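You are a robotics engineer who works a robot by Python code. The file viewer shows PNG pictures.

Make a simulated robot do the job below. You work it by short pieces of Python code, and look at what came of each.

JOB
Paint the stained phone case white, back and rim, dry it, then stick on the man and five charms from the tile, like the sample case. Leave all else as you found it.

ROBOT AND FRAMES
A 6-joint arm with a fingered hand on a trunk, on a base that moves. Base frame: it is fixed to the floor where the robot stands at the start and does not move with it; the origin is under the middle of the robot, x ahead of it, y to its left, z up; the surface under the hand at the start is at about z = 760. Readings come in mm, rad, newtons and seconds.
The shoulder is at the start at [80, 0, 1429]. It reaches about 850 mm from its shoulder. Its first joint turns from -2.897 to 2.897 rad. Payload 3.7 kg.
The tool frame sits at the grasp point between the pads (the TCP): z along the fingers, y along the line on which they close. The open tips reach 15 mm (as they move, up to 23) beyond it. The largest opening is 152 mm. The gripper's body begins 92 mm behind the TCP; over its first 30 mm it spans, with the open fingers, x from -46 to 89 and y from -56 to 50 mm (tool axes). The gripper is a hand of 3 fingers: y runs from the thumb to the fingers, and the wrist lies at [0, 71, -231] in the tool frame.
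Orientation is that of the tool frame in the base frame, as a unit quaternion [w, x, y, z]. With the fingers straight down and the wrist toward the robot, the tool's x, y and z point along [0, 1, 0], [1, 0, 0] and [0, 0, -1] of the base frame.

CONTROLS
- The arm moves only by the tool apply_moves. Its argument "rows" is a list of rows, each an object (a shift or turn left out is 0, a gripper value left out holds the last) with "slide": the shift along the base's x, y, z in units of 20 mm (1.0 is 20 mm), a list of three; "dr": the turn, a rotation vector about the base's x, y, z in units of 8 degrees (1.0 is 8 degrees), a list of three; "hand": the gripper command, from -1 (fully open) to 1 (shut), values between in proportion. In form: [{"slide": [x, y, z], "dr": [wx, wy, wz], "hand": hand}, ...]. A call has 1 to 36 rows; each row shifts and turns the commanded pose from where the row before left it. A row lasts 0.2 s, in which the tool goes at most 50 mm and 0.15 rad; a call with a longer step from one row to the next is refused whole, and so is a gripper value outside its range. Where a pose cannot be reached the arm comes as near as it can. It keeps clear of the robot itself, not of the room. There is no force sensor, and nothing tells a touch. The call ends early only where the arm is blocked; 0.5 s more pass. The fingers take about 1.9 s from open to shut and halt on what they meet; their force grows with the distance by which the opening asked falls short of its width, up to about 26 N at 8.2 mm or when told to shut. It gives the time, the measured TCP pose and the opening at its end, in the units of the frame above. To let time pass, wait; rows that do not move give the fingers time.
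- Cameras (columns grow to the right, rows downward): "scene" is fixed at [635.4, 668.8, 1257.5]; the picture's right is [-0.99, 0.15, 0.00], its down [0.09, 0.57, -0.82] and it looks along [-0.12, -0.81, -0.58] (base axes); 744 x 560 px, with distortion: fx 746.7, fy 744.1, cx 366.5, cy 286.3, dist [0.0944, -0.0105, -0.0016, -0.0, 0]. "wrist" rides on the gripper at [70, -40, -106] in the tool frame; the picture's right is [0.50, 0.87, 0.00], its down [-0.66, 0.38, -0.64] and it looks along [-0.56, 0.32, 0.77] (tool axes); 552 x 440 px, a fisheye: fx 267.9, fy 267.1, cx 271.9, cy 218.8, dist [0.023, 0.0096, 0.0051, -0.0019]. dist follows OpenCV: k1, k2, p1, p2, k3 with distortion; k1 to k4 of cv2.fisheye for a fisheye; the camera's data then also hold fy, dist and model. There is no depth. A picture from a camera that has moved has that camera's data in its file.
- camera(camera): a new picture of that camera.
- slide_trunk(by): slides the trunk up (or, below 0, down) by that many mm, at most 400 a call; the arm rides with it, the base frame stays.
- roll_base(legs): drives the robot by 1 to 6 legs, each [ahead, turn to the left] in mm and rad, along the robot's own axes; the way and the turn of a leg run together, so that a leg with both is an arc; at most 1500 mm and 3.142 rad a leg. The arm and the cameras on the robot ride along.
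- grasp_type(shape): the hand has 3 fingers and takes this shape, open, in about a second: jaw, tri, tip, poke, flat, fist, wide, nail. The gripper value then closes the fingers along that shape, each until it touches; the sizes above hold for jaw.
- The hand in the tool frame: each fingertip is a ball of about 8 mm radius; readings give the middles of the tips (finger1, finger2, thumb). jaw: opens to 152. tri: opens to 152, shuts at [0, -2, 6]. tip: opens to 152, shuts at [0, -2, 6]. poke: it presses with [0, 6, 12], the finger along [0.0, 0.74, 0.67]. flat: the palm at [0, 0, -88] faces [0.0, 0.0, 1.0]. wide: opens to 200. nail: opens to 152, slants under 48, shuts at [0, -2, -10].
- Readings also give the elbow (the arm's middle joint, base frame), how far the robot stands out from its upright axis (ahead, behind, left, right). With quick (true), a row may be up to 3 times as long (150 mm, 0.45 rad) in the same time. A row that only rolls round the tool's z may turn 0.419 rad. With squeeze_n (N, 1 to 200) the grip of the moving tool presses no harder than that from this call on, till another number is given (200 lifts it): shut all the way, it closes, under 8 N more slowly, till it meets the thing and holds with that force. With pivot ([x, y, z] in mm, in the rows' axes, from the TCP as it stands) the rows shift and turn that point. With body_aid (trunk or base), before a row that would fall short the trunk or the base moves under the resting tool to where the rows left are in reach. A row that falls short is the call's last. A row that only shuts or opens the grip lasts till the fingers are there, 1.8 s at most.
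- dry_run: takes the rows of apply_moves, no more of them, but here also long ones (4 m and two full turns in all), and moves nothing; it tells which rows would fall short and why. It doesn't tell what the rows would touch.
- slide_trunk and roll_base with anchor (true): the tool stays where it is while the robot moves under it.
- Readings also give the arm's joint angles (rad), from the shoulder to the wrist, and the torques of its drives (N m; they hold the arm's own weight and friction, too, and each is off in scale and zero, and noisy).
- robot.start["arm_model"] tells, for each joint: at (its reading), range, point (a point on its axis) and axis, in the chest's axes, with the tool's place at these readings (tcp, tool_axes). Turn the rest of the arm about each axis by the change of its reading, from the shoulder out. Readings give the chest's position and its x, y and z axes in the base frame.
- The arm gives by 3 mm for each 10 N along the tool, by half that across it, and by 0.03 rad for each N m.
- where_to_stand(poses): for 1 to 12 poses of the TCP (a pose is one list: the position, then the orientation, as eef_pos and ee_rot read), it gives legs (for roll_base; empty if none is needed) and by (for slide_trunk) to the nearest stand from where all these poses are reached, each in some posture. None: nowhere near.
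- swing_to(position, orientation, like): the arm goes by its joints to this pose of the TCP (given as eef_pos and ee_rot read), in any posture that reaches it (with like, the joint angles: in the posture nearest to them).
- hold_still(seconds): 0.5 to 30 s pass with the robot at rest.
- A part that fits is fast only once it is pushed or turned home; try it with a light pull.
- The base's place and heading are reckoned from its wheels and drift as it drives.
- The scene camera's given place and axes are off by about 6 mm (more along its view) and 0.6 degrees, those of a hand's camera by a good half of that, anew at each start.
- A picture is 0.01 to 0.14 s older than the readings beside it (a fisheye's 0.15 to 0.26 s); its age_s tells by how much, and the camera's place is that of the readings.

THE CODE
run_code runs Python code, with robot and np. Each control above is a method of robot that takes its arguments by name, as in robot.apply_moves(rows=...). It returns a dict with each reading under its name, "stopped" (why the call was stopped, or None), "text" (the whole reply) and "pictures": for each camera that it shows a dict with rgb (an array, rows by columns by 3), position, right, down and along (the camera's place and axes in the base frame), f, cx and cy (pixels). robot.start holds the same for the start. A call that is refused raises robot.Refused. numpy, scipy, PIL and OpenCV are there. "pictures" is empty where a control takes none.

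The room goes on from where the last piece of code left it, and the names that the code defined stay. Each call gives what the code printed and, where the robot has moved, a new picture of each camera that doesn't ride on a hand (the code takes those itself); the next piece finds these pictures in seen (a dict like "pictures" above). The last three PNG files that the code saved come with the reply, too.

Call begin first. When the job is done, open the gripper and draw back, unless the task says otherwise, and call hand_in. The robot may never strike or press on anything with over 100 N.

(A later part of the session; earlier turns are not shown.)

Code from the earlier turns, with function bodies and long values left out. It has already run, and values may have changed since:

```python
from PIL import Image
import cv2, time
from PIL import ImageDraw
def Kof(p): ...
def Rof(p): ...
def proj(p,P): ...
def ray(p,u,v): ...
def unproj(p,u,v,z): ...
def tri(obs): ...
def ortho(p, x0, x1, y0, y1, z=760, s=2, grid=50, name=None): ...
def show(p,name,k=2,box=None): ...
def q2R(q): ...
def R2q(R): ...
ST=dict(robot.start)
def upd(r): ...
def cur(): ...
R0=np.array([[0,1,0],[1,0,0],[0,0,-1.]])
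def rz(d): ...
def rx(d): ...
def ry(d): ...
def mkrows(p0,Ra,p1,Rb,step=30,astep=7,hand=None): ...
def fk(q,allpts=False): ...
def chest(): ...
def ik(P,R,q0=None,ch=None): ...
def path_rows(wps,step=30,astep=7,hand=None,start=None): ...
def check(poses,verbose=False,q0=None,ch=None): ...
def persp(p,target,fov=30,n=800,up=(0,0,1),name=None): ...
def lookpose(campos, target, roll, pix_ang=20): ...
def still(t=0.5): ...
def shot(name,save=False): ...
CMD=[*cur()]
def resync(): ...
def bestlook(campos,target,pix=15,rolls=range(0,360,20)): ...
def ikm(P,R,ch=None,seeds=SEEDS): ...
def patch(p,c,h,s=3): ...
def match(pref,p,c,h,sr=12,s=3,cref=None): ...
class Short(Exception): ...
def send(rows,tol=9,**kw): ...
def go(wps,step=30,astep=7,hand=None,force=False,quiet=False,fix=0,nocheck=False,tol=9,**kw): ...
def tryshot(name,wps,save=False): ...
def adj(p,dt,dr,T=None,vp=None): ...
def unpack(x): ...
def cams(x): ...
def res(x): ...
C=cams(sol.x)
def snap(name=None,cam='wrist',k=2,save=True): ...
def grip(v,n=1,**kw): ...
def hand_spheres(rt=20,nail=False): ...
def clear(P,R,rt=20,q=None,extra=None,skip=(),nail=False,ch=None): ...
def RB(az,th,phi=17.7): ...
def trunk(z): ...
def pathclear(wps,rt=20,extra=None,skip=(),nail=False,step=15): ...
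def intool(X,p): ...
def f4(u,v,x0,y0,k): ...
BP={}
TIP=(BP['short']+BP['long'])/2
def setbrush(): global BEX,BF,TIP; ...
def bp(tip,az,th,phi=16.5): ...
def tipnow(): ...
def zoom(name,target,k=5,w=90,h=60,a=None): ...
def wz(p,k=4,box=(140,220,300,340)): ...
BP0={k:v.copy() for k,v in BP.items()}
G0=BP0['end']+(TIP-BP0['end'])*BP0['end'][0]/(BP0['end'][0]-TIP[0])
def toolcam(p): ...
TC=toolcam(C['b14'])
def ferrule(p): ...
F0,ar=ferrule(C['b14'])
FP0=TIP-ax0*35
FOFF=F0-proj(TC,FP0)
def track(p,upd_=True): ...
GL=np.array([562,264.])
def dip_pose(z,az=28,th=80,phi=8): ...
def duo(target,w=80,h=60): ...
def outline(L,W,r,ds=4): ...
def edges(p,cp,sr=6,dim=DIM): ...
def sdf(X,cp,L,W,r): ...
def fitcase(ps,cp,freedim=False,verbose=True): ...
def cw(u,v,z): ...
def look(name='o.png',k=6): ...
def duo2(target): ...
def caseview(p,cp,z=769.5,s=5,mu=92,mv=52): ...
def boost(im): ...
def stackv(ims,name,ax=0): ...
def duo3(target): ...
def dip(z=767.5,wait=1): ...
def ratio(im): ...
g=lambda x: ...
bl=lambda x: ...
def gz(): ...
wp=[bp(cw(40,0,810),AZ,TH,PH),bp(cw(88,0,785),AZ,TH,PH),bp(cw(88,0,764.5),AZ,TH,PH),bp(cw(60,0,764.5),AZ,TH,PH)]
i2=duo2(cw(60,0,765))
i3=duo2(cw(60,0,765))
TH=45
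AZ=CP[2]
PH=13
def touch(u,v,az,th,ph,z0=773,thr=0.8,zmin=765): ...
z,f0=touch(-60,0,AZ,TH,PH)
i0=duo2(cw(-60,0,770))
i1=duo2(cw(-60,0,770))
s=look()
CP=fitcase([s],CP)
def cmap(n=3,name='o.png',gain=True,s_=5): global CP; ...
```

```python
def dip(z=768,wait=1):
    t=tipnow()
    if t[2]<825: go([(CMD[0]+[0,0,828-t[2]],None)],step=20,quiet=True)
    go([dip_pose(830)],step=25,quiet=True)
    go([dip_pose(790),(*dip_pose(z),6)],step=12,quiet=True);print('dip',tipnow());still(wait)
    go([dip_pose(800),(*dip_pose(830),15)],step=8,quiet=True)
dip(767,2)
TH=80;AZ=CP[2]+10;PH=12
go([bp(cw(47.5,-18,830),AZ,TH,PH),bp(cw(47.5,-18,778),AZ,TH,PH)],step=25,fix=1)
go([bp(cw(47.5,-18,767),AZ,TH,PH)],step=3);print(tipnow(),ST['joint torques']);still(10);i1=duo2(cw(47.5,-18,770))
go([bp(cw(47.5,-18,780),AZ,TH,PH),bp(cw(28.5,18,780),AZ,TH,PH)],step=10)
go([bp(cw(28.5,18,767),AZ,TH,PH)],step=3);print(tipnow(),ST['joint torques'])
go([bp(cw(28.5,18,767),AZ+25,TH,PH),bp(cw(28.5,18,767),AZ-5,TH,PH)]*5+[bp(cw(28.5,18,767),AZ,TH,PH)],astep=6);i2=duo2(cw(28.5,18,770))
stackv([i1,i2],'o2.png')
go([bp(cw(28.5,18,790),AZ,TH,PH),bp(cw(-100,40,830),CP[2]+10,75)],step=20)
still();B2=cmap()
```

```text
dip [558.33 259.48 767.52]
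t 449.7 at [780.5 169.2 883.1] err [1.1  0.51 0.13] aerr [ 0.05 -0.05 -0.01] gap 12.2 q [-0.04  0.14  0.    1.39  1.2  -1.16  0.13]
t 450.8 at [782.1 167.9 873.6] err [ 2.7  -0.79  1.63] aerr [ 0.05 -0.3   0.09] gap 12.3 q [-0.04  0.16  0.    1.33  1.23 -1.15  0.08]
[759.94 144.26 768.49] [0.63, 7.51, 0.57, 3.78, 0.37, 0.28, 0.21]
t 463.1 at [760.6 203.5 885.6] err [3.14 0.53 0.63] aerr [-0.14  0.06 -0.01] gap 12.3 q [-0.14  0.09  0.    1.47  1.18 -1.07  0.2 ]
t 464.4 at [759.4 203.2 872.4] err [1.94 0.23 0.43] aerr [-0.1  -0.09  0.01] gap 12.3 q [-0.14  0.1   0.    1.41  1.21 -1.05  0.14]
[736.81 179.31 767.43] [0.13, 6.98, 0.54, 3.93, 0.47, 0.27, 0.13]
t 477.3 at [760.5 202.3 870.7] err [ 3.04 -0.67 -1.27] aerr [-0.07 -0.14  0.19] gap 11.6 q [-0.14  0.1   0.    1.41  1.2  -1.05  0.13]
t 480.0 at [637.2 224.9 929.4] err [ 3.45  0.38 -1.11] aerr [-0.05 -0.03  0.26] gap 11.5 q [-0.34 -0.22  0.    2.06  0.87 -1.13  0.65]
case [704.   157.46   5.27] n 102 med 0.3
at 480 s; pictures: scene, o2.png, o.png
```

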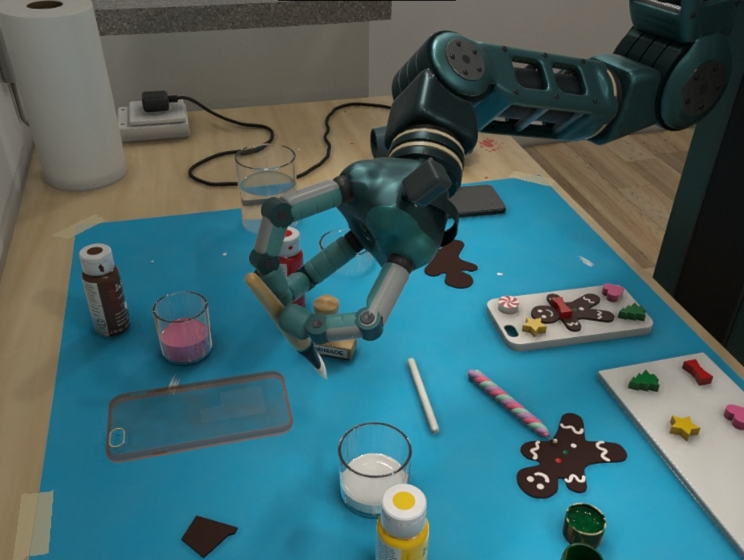

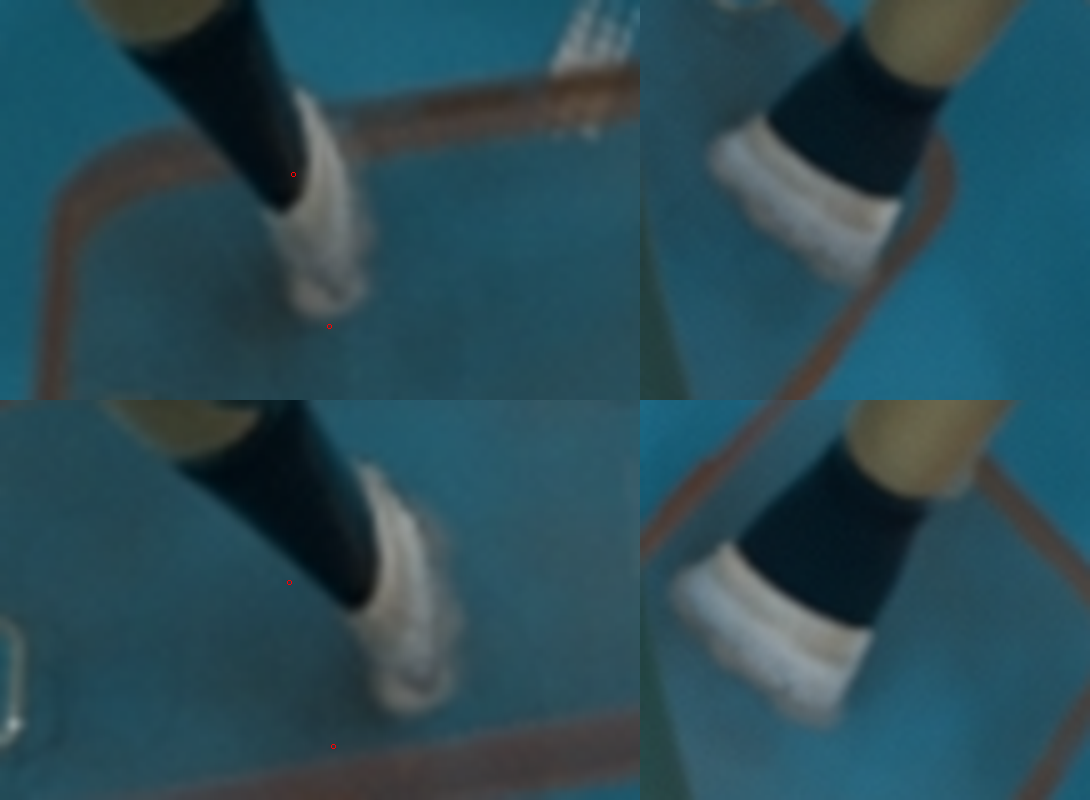

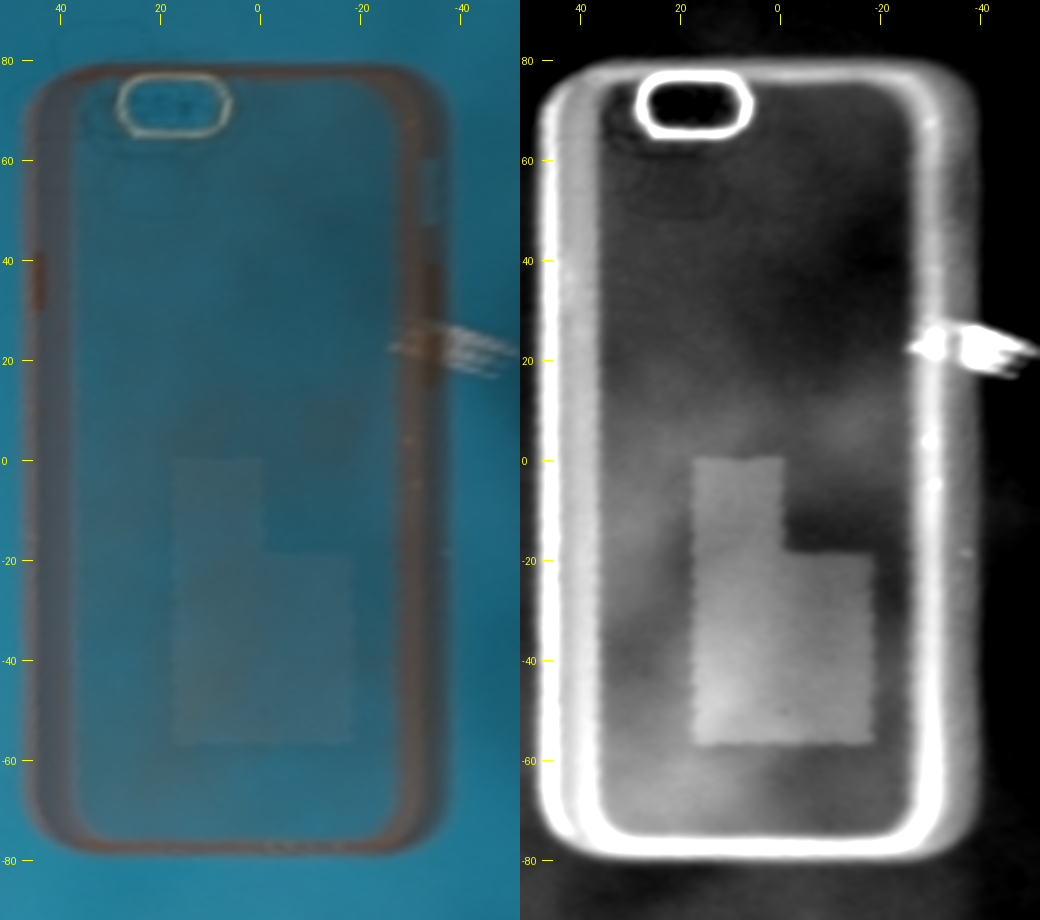

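```python
go([((715,190,890),RB(-10,60,0))],step=20,astep=5)
a=shot('b16'); s=snap('b16s',cam='scene',save=False); print(ST['finger_gap'],ST['fingertips'],ferrule(a))
u=proj(s,cur()[0]);X0,Y0=int(u[0])-90,int(u[1])-90
show(s,'o.png',4,(X0,Y0,X0+240,Y0+240)); print(X0,Y0)
show(a,'o2.png',4,(140,80,380,340))
```

```text
t 482.9 at [716.8 191.7 886.3] err [ 1.8  1.7 -3.7] aerr [-0.23  0.15  0.32] gap 0.0 q [-0.58 -0.04  0.    1.78  0.04 -0.56  1.89]
0.0 [[6.8, 4.1, -8.9], [-5.0, 2.5, -9.0], [0.0, -7.9, -9.5]] (array([170.79, 296.35]), np.int32(379))
74 242
at 483 s; pictures: scene, o.png, o2.png
```

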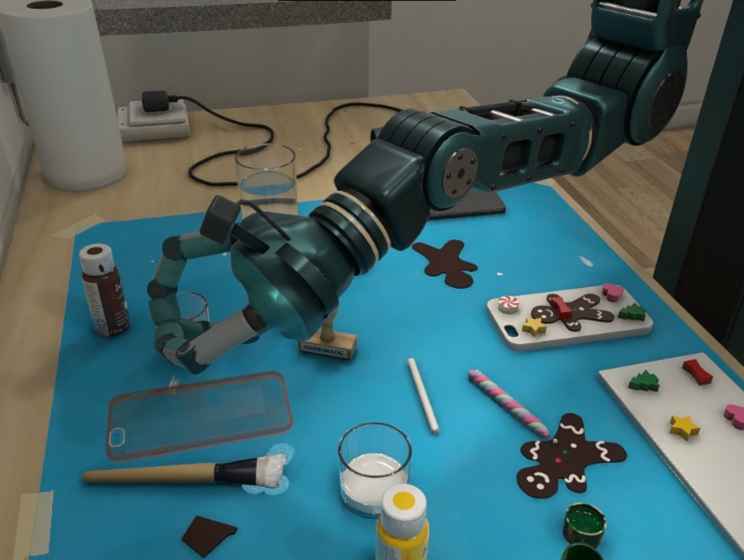

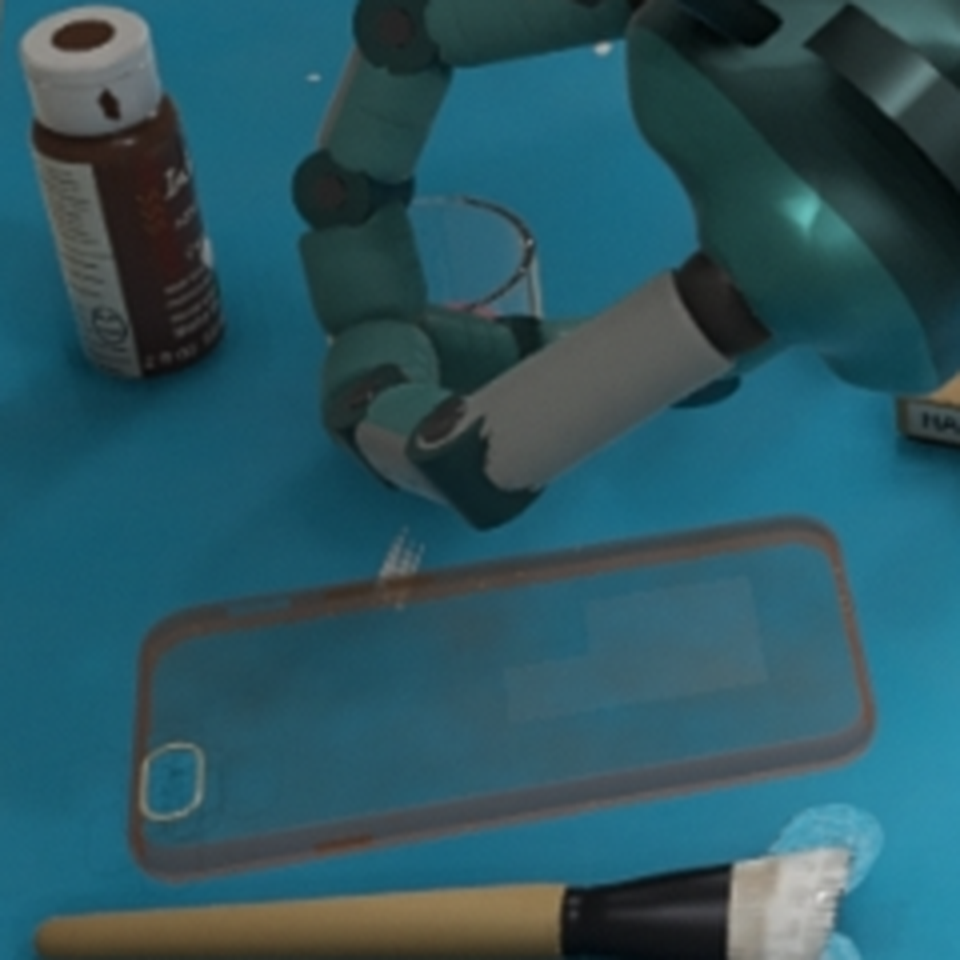

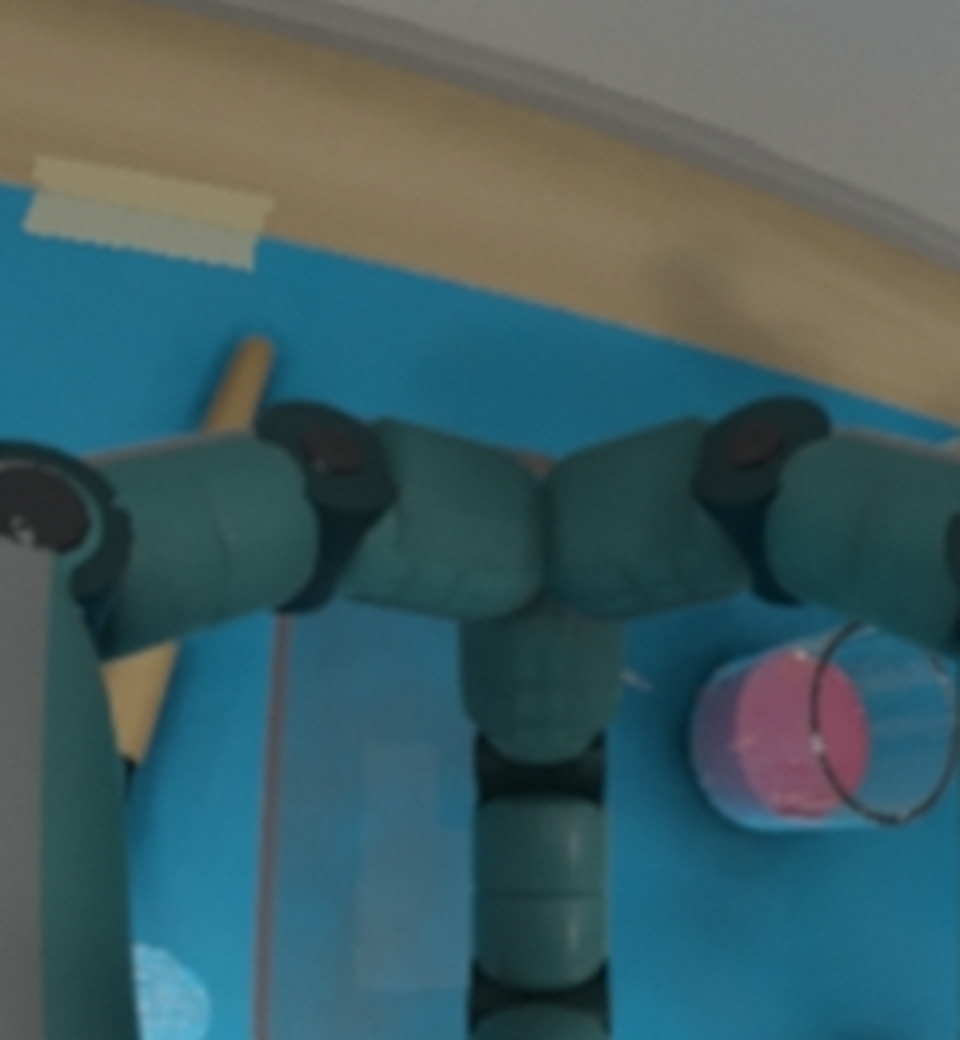

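```python
go([((715,200,900),rz(-90)@R0)],step=20)
grip(0.0,squeeze_n=200)
go([((700,225,850),rz(-90)@R0)],step=20,fix=1)
a=shot('r1',True)
go([((690,215,860),rz(-125)@R0)],step=20)
b=shot('r2');s=snap('r2s',cam='scene',save=False)
stackv([ortho(p,610,810,170,280,z=766,s=5,grid=10) for p in [a,b,s]],'o.png',1)
CP=fitcase([s],CP)
```

```text
t 485.9 at [717.2 199.6 898.9] err [ 2.2 -0.4 -1.1] aerr [-0.11 -0.    0.34] gap 0.0 q [-0.28  0.56  0.    1.39  0.67 -1.69  2.02]
t 488.7 at [698.4 226.3 850.1] err [-1.6  1.3  0.1] aerr [ 0.   -0.11 -0.23] gap 75.5 q [-0.35  0.5   0.    1.31  0.65 -1.53  1.99]
t 490.8 at [688.3 215.1 858.7] err [-1.7  0.1 -1.3] aerr [ 0.07  0.22 -0.17] gap 75.5 q [-0.39  0.36  0.    1.57  0.36 -1.33  2.6 ]
case [704.03 157.27   5.23] n 88 med 0.26
at 491 s; pictures: scene, r1.png, o.png
```

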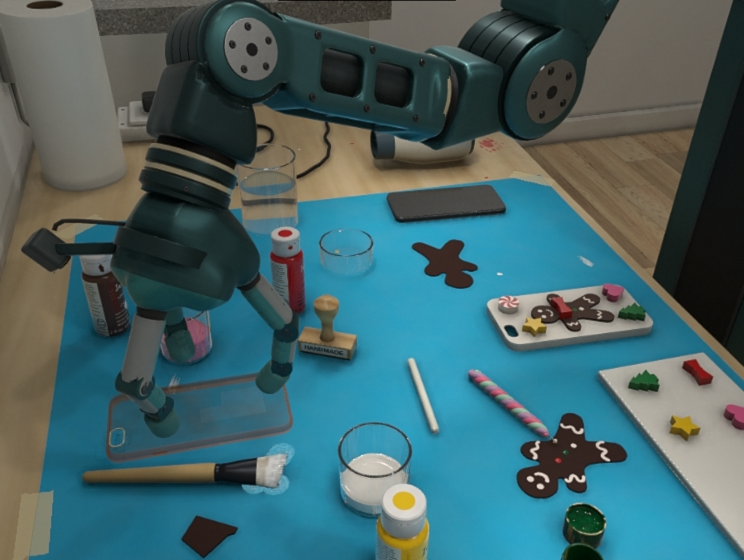

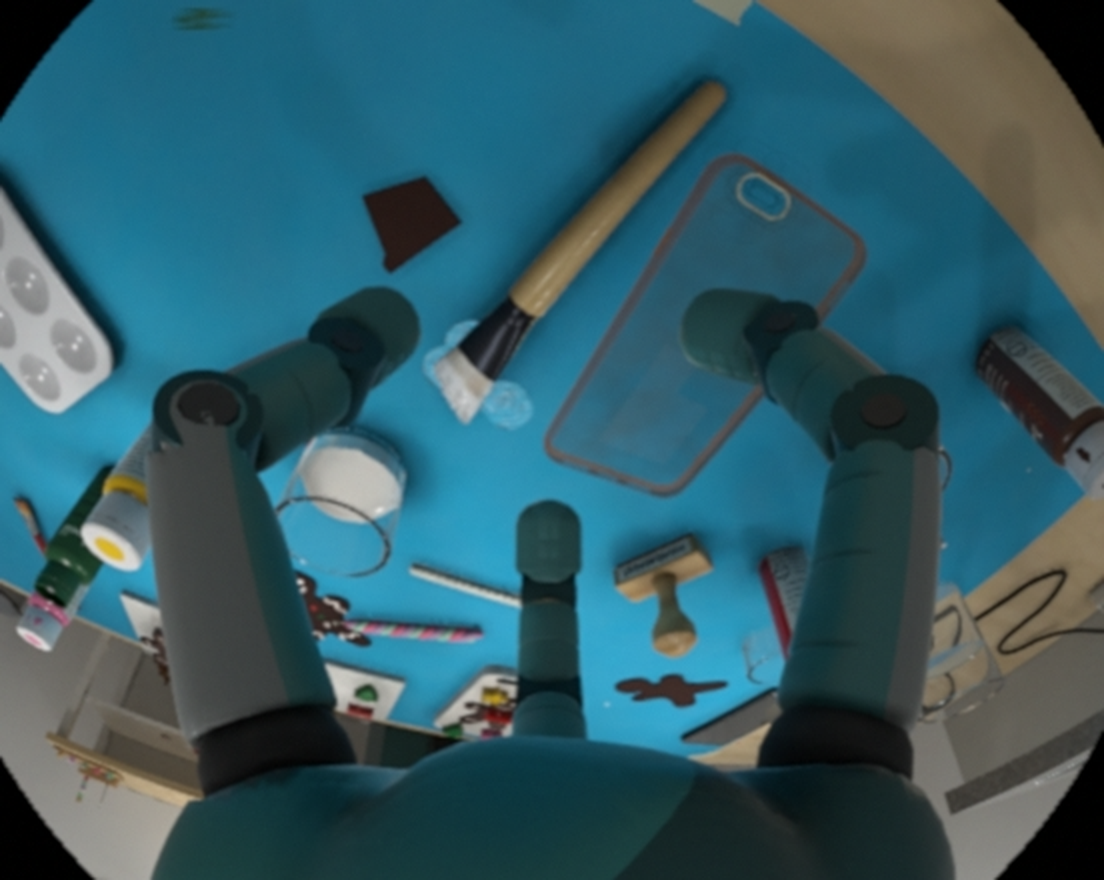

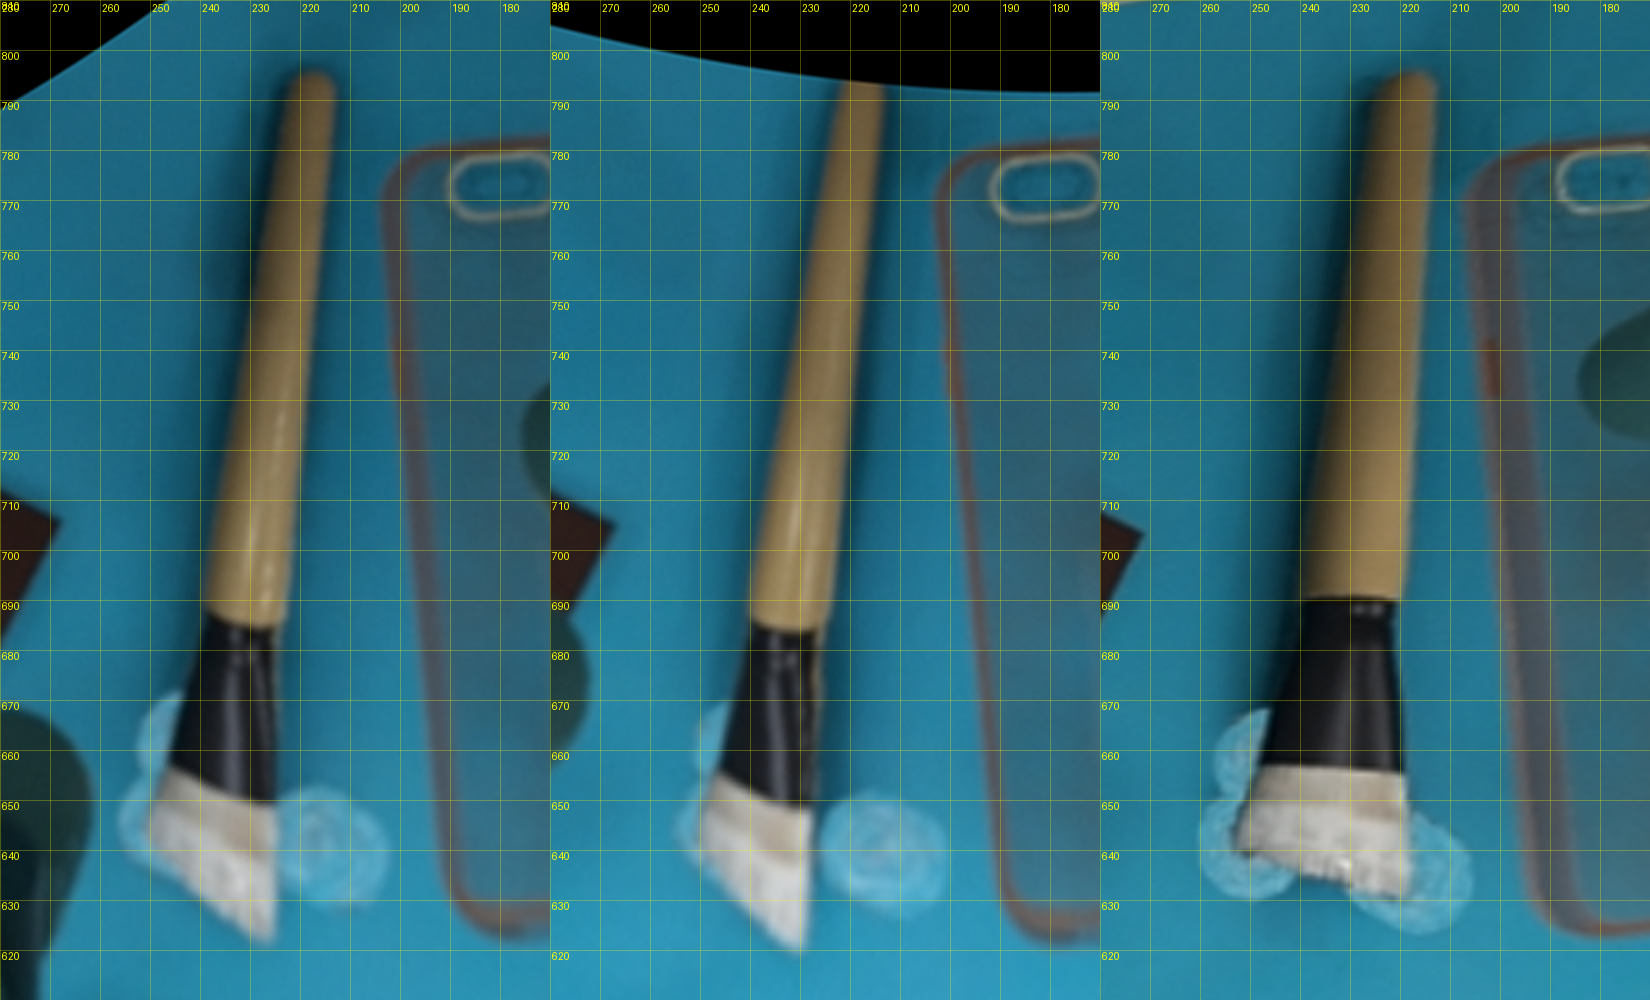

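```python
go([((700,170,880),rz(-110)@R0)],step=20)
upd(robot.grasp_type(shape='jaw'));grip(1,squeeze_n=200)
Rc=rz(-110)@R0
p1=cw(12,0,790);p2=cw(12,-27,790)
go([(p1+[0,0,20],Rc),(p1+[0,0,2],Rc,8)],step=20,fix=1)
z=790
while z>780:
    z-=1.2;go([((p1[0],p1[1],z),Rc)],quiet=True);print(z,ST['eef_pos'],ST['joint torques'])
    if ST['eef_pos'][2]-z>2.0 and z<786: break
go([((p2[0],p2[1],z),Rc)],step=3)
go([((p2[0],p2[1],840),Rc)],step=15)
go([((700,225,870),rz(-97)@R0)])
s=snap(cam='scene');CP=fitcase([s],CP+[2,-26,0])
```

```text
t 492.4 at [698.6 170.5 879.2] err [-1.4  0.5 -0.8] aerr [ 0.17 -0.38 -0.28] gap 75.5 q [-0.25  0.39  0.    1.6   0.56 -1.55  2.29]
t 501.1 at [714.7 158.1 791.4] err [-1.28 -0.27 -0.6 ] aerr [-0.17  0.38  0.08] gap 0.0 q [-0.22  0.41  0.    1.24  0.6  -1.29  2.07]
788.8 [715.3, 157.5, 787.0] [0.38, 12.39, 0.6, 5.07, 0.49, 0.5, 0.0]
787.5999999999999 [715.5, 157.2, 787.4] [0.35, 12.6, 0.45, 4.66, 0.52, 0.44, 0.05]
786.3999999999999 [715.7, 157.4, 787.0] [0.35, 13.12, 0.71, 5.18, 0.45, 0.48, 0.04]
785.1999999999998 [715.2, 156.4, 784.7] [0.05, 11.82, 0.28, 3.94, 0.42, 0.61, -0.05]
783.9999999999998 [715.1, 156.4, 784.7] [0.31, 11.78, 0.48, 4.36, 0.32, 0.3, 0.11]
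782.7999999999997 [715.1, 156.5, 784.5] [-1.08, 11.15, 0.15, 3.76, 0.49, 0.67, 0.13]
781.5999999999997 [715.1, 156.5, 784.4] [-0.55, 10.38, 0.57, 3.23, 0.55, 0.8, -0.01]
t 506.7 at [718.  132.1 785.1] err [-0.44  0.62  3.5 ] aerr [-0.09  0.13  0.19] gap 0.0 q [-0.15  0.41  0.    1.22  0.62 -1.31  2.  ]
t 507.9 at [715.8 129.6 841.1] err [-2.64 -1.88  1.1 ] aerr [-0.09  0.13  0.19] gap 0.0 q [-0.15  0.4   0.    1.43  0.6  -1.48  2.12]
t 509.3 at [698.4 225.5 870.4] err [-1.6  0.5  0.4] aerr [-0.34  0.14 -0.11] gap 0.0 q [-0.36  0.48  0.    1.42  0.6  -1.54  2.15]
case [706.94 133.77   4.83] n 89 med 0.23
at 509 s; pictures: scene
```

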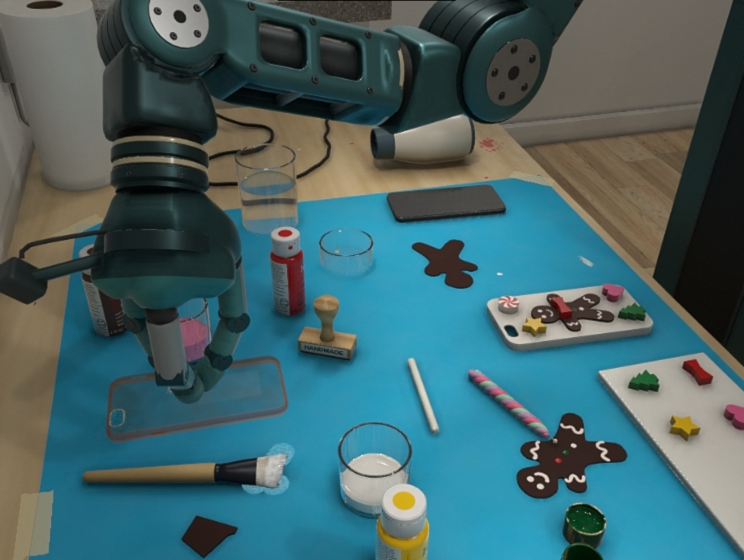

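```python
upd(robot.grasp_type(shape='nail'));grip(0.55)
def pick_brush(gx,gy,azb):
    Rg=rz(azb-90)@R0
    P=np.array([gx,gy,0])+Rg[:,1]*4.5
    go([((P[0],P[1],790),Rg),((P[0],P[1],772),Rg,6)],step=20,fix=2)
    go([((P[0],P[1],757.3),Rg)],step=3)
    a=shot('x')
    grip(1,squeeze_n=5);grip(1,2);print(ST['finger_gap'],ST['fingertips'],ST['eef_pos'])
    b=shot('x')
    go([((P[0],P[1],775),Rg)],step=8);grip(1,3,squeeze_n=10);print(ST['finger_gap'],ST['fingertips'])
    c=shot('x')
    stackv([wz(x,2,(130,80,430,360)) for x in (a,b,c)],'o.png',1)
    return P,Rg
P,Rg=pick_brush(735.2,224.6,-7)
```

```text
t 515.8 at [735.5 219.7 771.1] err [ 0.85 -0.43 -0.9 ] aerr [-0.11  0.01 -0.11] gap 33.9 q [-0.32  0.63  0.    0.77  0.68 -1.16  1.81]
t 517.3 at [734.8 220.8 758.4] err [0.15 0.67 1.1 ] aerr [-0.11  0.01 -0.11] gap 34.5 q [-0.32  0.65  0.    0.68  0.7  -1.1   1.76]
16.0 [[15.4, 8.2, -10.2], [-8.9, 5.9, -9.5], [0.0, -21.0, -10.1]] [735.1, 219.3, 758.6]
t 521.0 at [734.4 220.5 773.2] err [-0.25  0.37 -1.8 ] aerr [-0.11  0.01 -0.11] gap 14.4 q [-0.32  0.62  0.    0.81  0.68 -1.18  1.83]
13.0 [[10.6, 5.0, -11.9], [-6.6, 3.9, -10.2], [0.6, -20.4, -10.6]]
at 522 s; pictures: scene, o.png
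```

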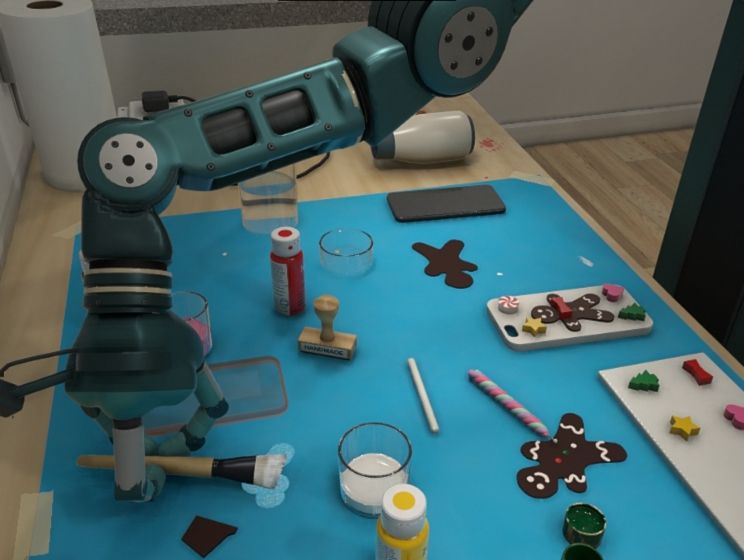

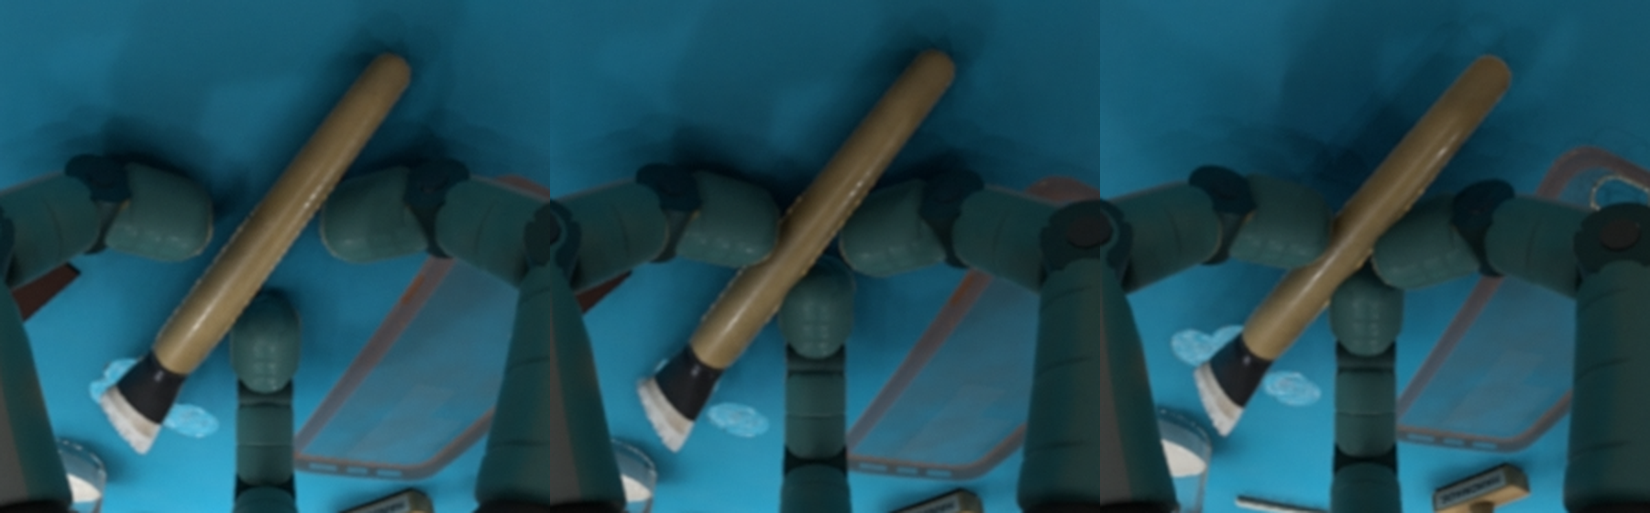

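```python
go([((P[0],P[1],830),Rg)],step=15)
go([((715,170,880),RB(-10,60,0))],step=20,astep=5)
def measure_view():
    global a,s,X0,Y0
    a=shot('bm'); s=snap('bms',cam='scene',save=False); print(ST['finger_gap'],ST['fingertips'])
    u=proj(s,cur()[0]);X0,Y0=int(u[0])-90,int(u[1])-90
    show(s,'o.png',4,(X0,Y0,X0+240,Y0+240)); print(X0,Y0)
    show(a,'o2.png',4,(140,80,380,340))
measure_view()
```

```text
t 523.5 at [733.5 219.9 829.7] err [-1.15 -0.23 -0.3 ] aerr [-0.23  0.01  0.  ] gap 12.3 q [-0.32  0.58  0.    1.1   0.63 -1.38  1.99]
t 526.6 at [713.4 168.5 880.7] err [-1.6 -1.5  0.7] aerr [ 0.18 -0.09  0.05] gap 12.4 q [-0.52 -0.08  0.    1.8   0.14 -0.54  1.78]
12.4 [[8.2, 5.2, -13.6], [-6.6, 3.9, -10.2], [0.6, -20.4, -10.6]]
81 230
at 527 s; pictures: scene, o.png, o2.png
```

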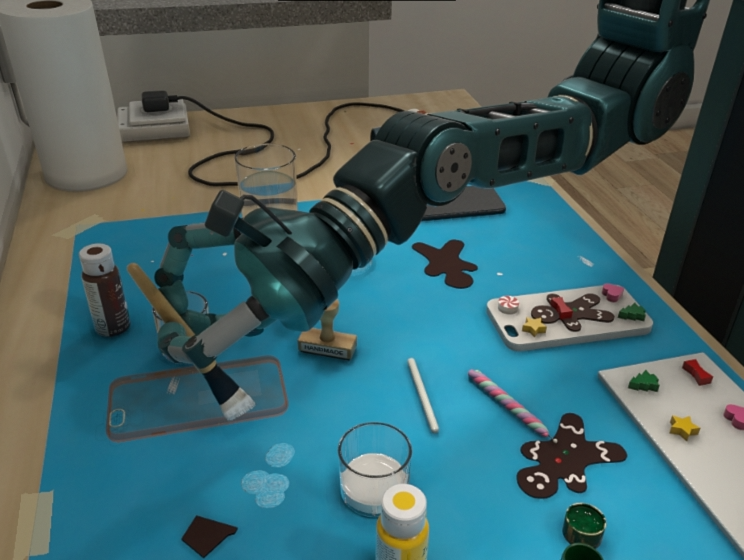

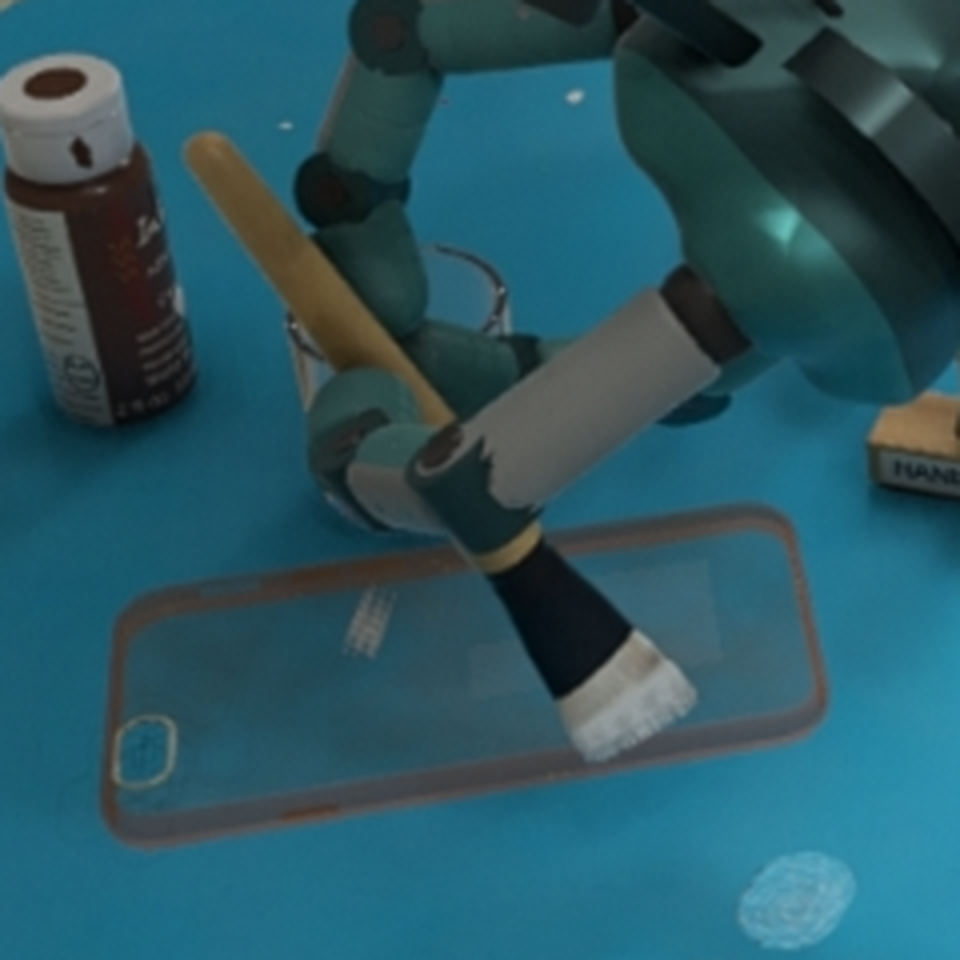

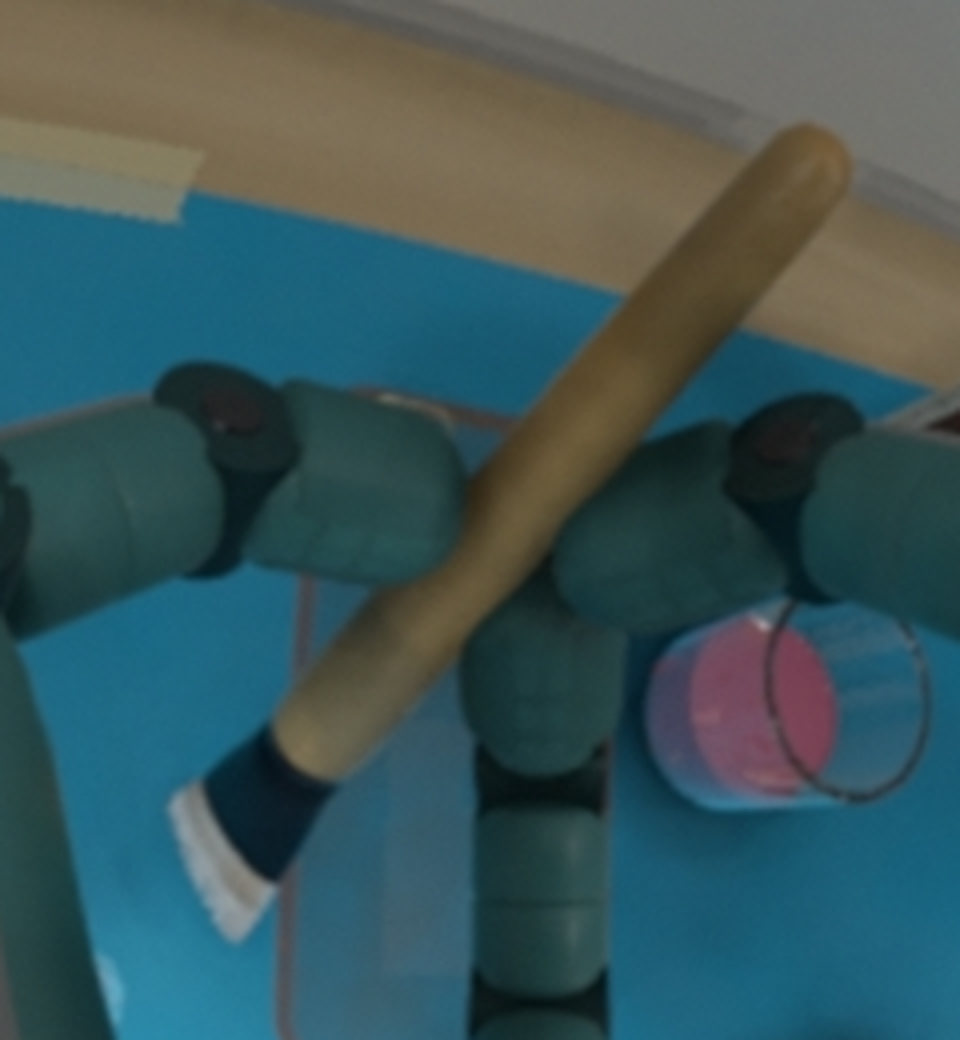

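```python
def ferrule(p):
    im=cv2.GaussianBlur(p['rgb'].astype(np.float32),(0,0),0.7)
    c=np.round(FC).astype(int);x0,y0=c[0]-32,c[1]-38
    sub=im[y0:y0+78,x0:x0+68];v=sub.sum(2)
    ref=np.percentile(v,3)
    m=((v<ref+45)&(sub[...,2]>=sub[...,0]-3)).astype(np.uint8)
    m=cv2.morphologyEx(m,cv2.MORPH_OPEN,np.ones((5,5),np.uint8))
    n,lab,stt,cen=cv2.connectedComponentsWithStats(m)
    i=1+np.argmin(np.linalg.norm(cen[1:]-[32,38],axis=1)-0.03*stt[1:,4])
    return cen[i]+[x0,y0],stt[i,4]
def newbrush(pts):
    global BP0,G0,TC,F0,FP0,FOFF,FC
    for nm,(su,sv),(wu,wv) in pts:
        X,e=tri([(s,*f4(su,sv,X0,Y0,4)),(a,*f4(wu,wv,140,80,4))]);BP[nm]=intool(X,a);print(nm,BP[nm],e)
    setbrush();print(TIP,np.linalg.norm(BP['short']-BP['long']),np.linalg.norm(TIP-BP['end']))
    BP0={k:v.copy() for k,v in BP.items()}
    G0=BP0['end']+(TIP-BP0['end'])*BP0['end'][0]/(BP0['end'][0]-TIP[0]);print('grip point',G0)
    TC=toolcam(a);ax0=(TIP-G0)/np.linalg.norm(TIP-G0);FP0=TIP-ax0*35;FC=proj(TC,FP0)
    F0,ar=ferrule(a);FOFF=F0-FC;print(F0,ar,FC)
newbrush([('end',(210,156),(808,165)),('short',(592,762),(168,806)),('long',(698,698),(234,944))])
print(BF)
```

```text
end [ 56.51  -6.67 -10.29] [array([-0. , -0.3]), array([-0.5,  0.1])]
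short [-96.23 -24.47   6.32] [array([ 0.2, -0. ]), array([-0.1, -0.2])]
long [-105.65   -5.04  -11.29] [array([ 0.8, -0.2]), array([-0.1, -0.9])]
slant 15.678264033519646
[-100.94  -14.76   -2.48] 27.86701956962742 157.85139774909774
grip point [ 0.   -9.57 -7.48]
[205.82 280.71] 589 [207.27 276.98]
[[ 1.   -0.07  0.  ]
 [ 0.05  0.74  0.67]
 [-0.05 -0.67  0.74]]
at 527 s; pictures: none, as the robot has not moved
```

```python
def setbrush():
    global TIP,BF,BEX
    TIP=(BP['short']+BP['long'])/2
    x=BP['end']-TIP;x/=np.linalg.norm(x);e=np.array([0,1.,0]);y=e-x*(e@x);y/=np.linalg.norm(y)
    BF=np.stack([x,y,np.cross(x,y)],1)
    BEX=np.array([list(TIP+x*d)+[r] for d,r in [(25,12),(45,10),(65,9),(90,8),(130,6),(158,6)]])
setbrush()
def level_phi(th):
    e=BF.T@(BP['long']-BP['short'])
    from scipy.optimize import brentq
    return brentq(lambda ph:(RB(0,th,ph)@e)[2],-60,60)
for th in [45,50,55,60,70,80]: print(th,level_phi(th))
def dip_pose(z,az=28,th=80,phi=10):
    ax=RB(az,th,phi)[:,0];off=-ax[:2]/ax[2]*17
    b=np.array([GL[0]+off[0],GL[1]+off[1],767.])
    return bp(b+ax*(z-767)/ax[2]*0.5+[0,0,(z-767)*0.5],az,th,phi)
print(pathclear([bp((690,170,830),5,70,0),dip_pose(830),dip_pose(790),dip_pose(767)],12,None,nail=True))
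dip(767,2)
TH=55;PH=level_phi(TH);AZ=CP[2]
print(pathclear([bp(cw(2,-18,830),AZ,TH,PH),bp(cw(2,-18,770),AZ,TH,PH),bp(cw(72,-18,770),AZ,TH,PH)],12,BEX,nail=True))
print(ST['finger_gap'])
```

```text
45 -37.49692694365089
50 -24.760044640951957
55 -15.775437540116247
60 -8.632856844053489
70 2.7448655674828553
80 12.153525764179387
((np.float64(15.6), 'whiteg', 14, array([579., 279., 866.])), np.float64(0.0), array([-0.68, -0.31,  0.  ,  1.76,  1.15, -0.54,  0.28]))
dip [561.39 260.56 766.96]
((np.float64(-0.0), 'pinkg', 14, array([774.,  84., 843.])), np.float64(0.0), array([-0.01,  0.28,  0.  ,  1.25,  1.12, -0.86,  0.88]))
12.0
at 536 s; pictures: scene
```

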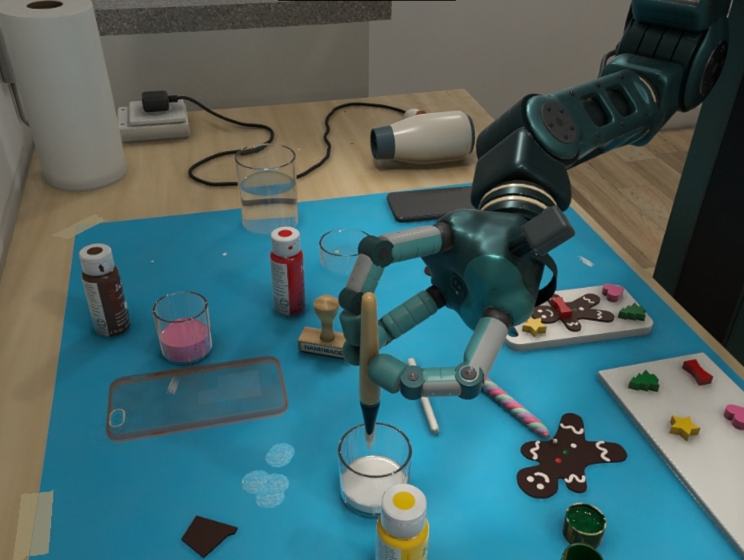

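```python
TH=60;PH=-6;AZ=CP[2]
print(pathclear([bp(cw(2,18,830),AZ,TH,PH),bp(cw(2,18,770),AZ,TH,PH),bp(cw(60,18,770),AZ,TH,PH)],12,BEX,nail=True))
go([bp(cw(2,18,830),AZ,TH,PH)],step=25)
z,f0=touch(2,18,AZ,TH,PH,z0=774)
def stroke(u0,v0,u1,v1,z,step=12,az=None,probe=True):
    az=AZ if az is None else az
    go([(*bp(cw(u0,v0,z+7),az,TH,PH),30),(*bp(cw(u0,v0,z),az,TH,PH),4),(*bp(cw(u1,v1,z),az,TH,PH),step)],quiet=True)
    f=ferrule(snap())[0] if probe else None
    go([bp(cw(u1+2,v1,z+8),az,TH,PH)],quiet=True)
    return f
for dz in [0,-0.7,-1.4]:
    f=stroke(2,18,58,18,z+dz);still();fa=ferrule(snap())[0];c=fitcase([snap(cam='scene')],CP,verbose=False)
    print(dz,'defl',f-fa,'air',fa-f0,'case moved',c-CP,'gap',ST['finger_gap']);moved=np.linalg.norm((c-CP)[:2]);CP=c
    if moved>8: break
go([bp(cw(-60,70,830),CP[2]+10,70,0)],step=20);still();B3=cmap()
```

```text
((np.float64(19.3), 'pinkg', 14, array([765., 137., 853.])), np.float64(0.0), array([-0.15,  0.21,  0.  ,  1.36,  1.  , -0.8 ,  0.86]))
t 538.9 at [766.9 135.1 911. ] err [ 1.63 -1.47 -1.66] aerr [ 0.16  0.03 -0.07] gap 12.5 q [-0.16  0.04  0.    1.8   0.81 -0.96  1.14]
ferrule [205.43 278.39] 568 tip moved in hand [ 0.2  -0.9   2.39]
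touch at cmd 767.6000000000004 [708.39 150.21 769.22] [-0.87  1.05]
0 defl [-0.57  2.14] air [-0.41  1.09] case moved [ 3.34  0.89 -0.89] gap 12.6
-0.7 defl [-0.42  1.76] air [-0.72  1.25] case moved [ 6.73  0.71 -1.41] gap 12.2
-1.4 defl [-0.35  2.68] air [-1.29  2.65] case moved [ 5.67  0.22 -0.67] gap 12.6
t 565.0 at [705.9 203.5 922.1] err [ 2.76  0.72 -0.47] aerr [ 0.17 -0.11 -0.26] gap 12.4 q [-0.36 -0.11  0.    1.92  0.78 -0.83  0.99]
case [722.58 135.44   2.04] n 99 med 0.25
at 566 s; pictures: scene, o.png
```

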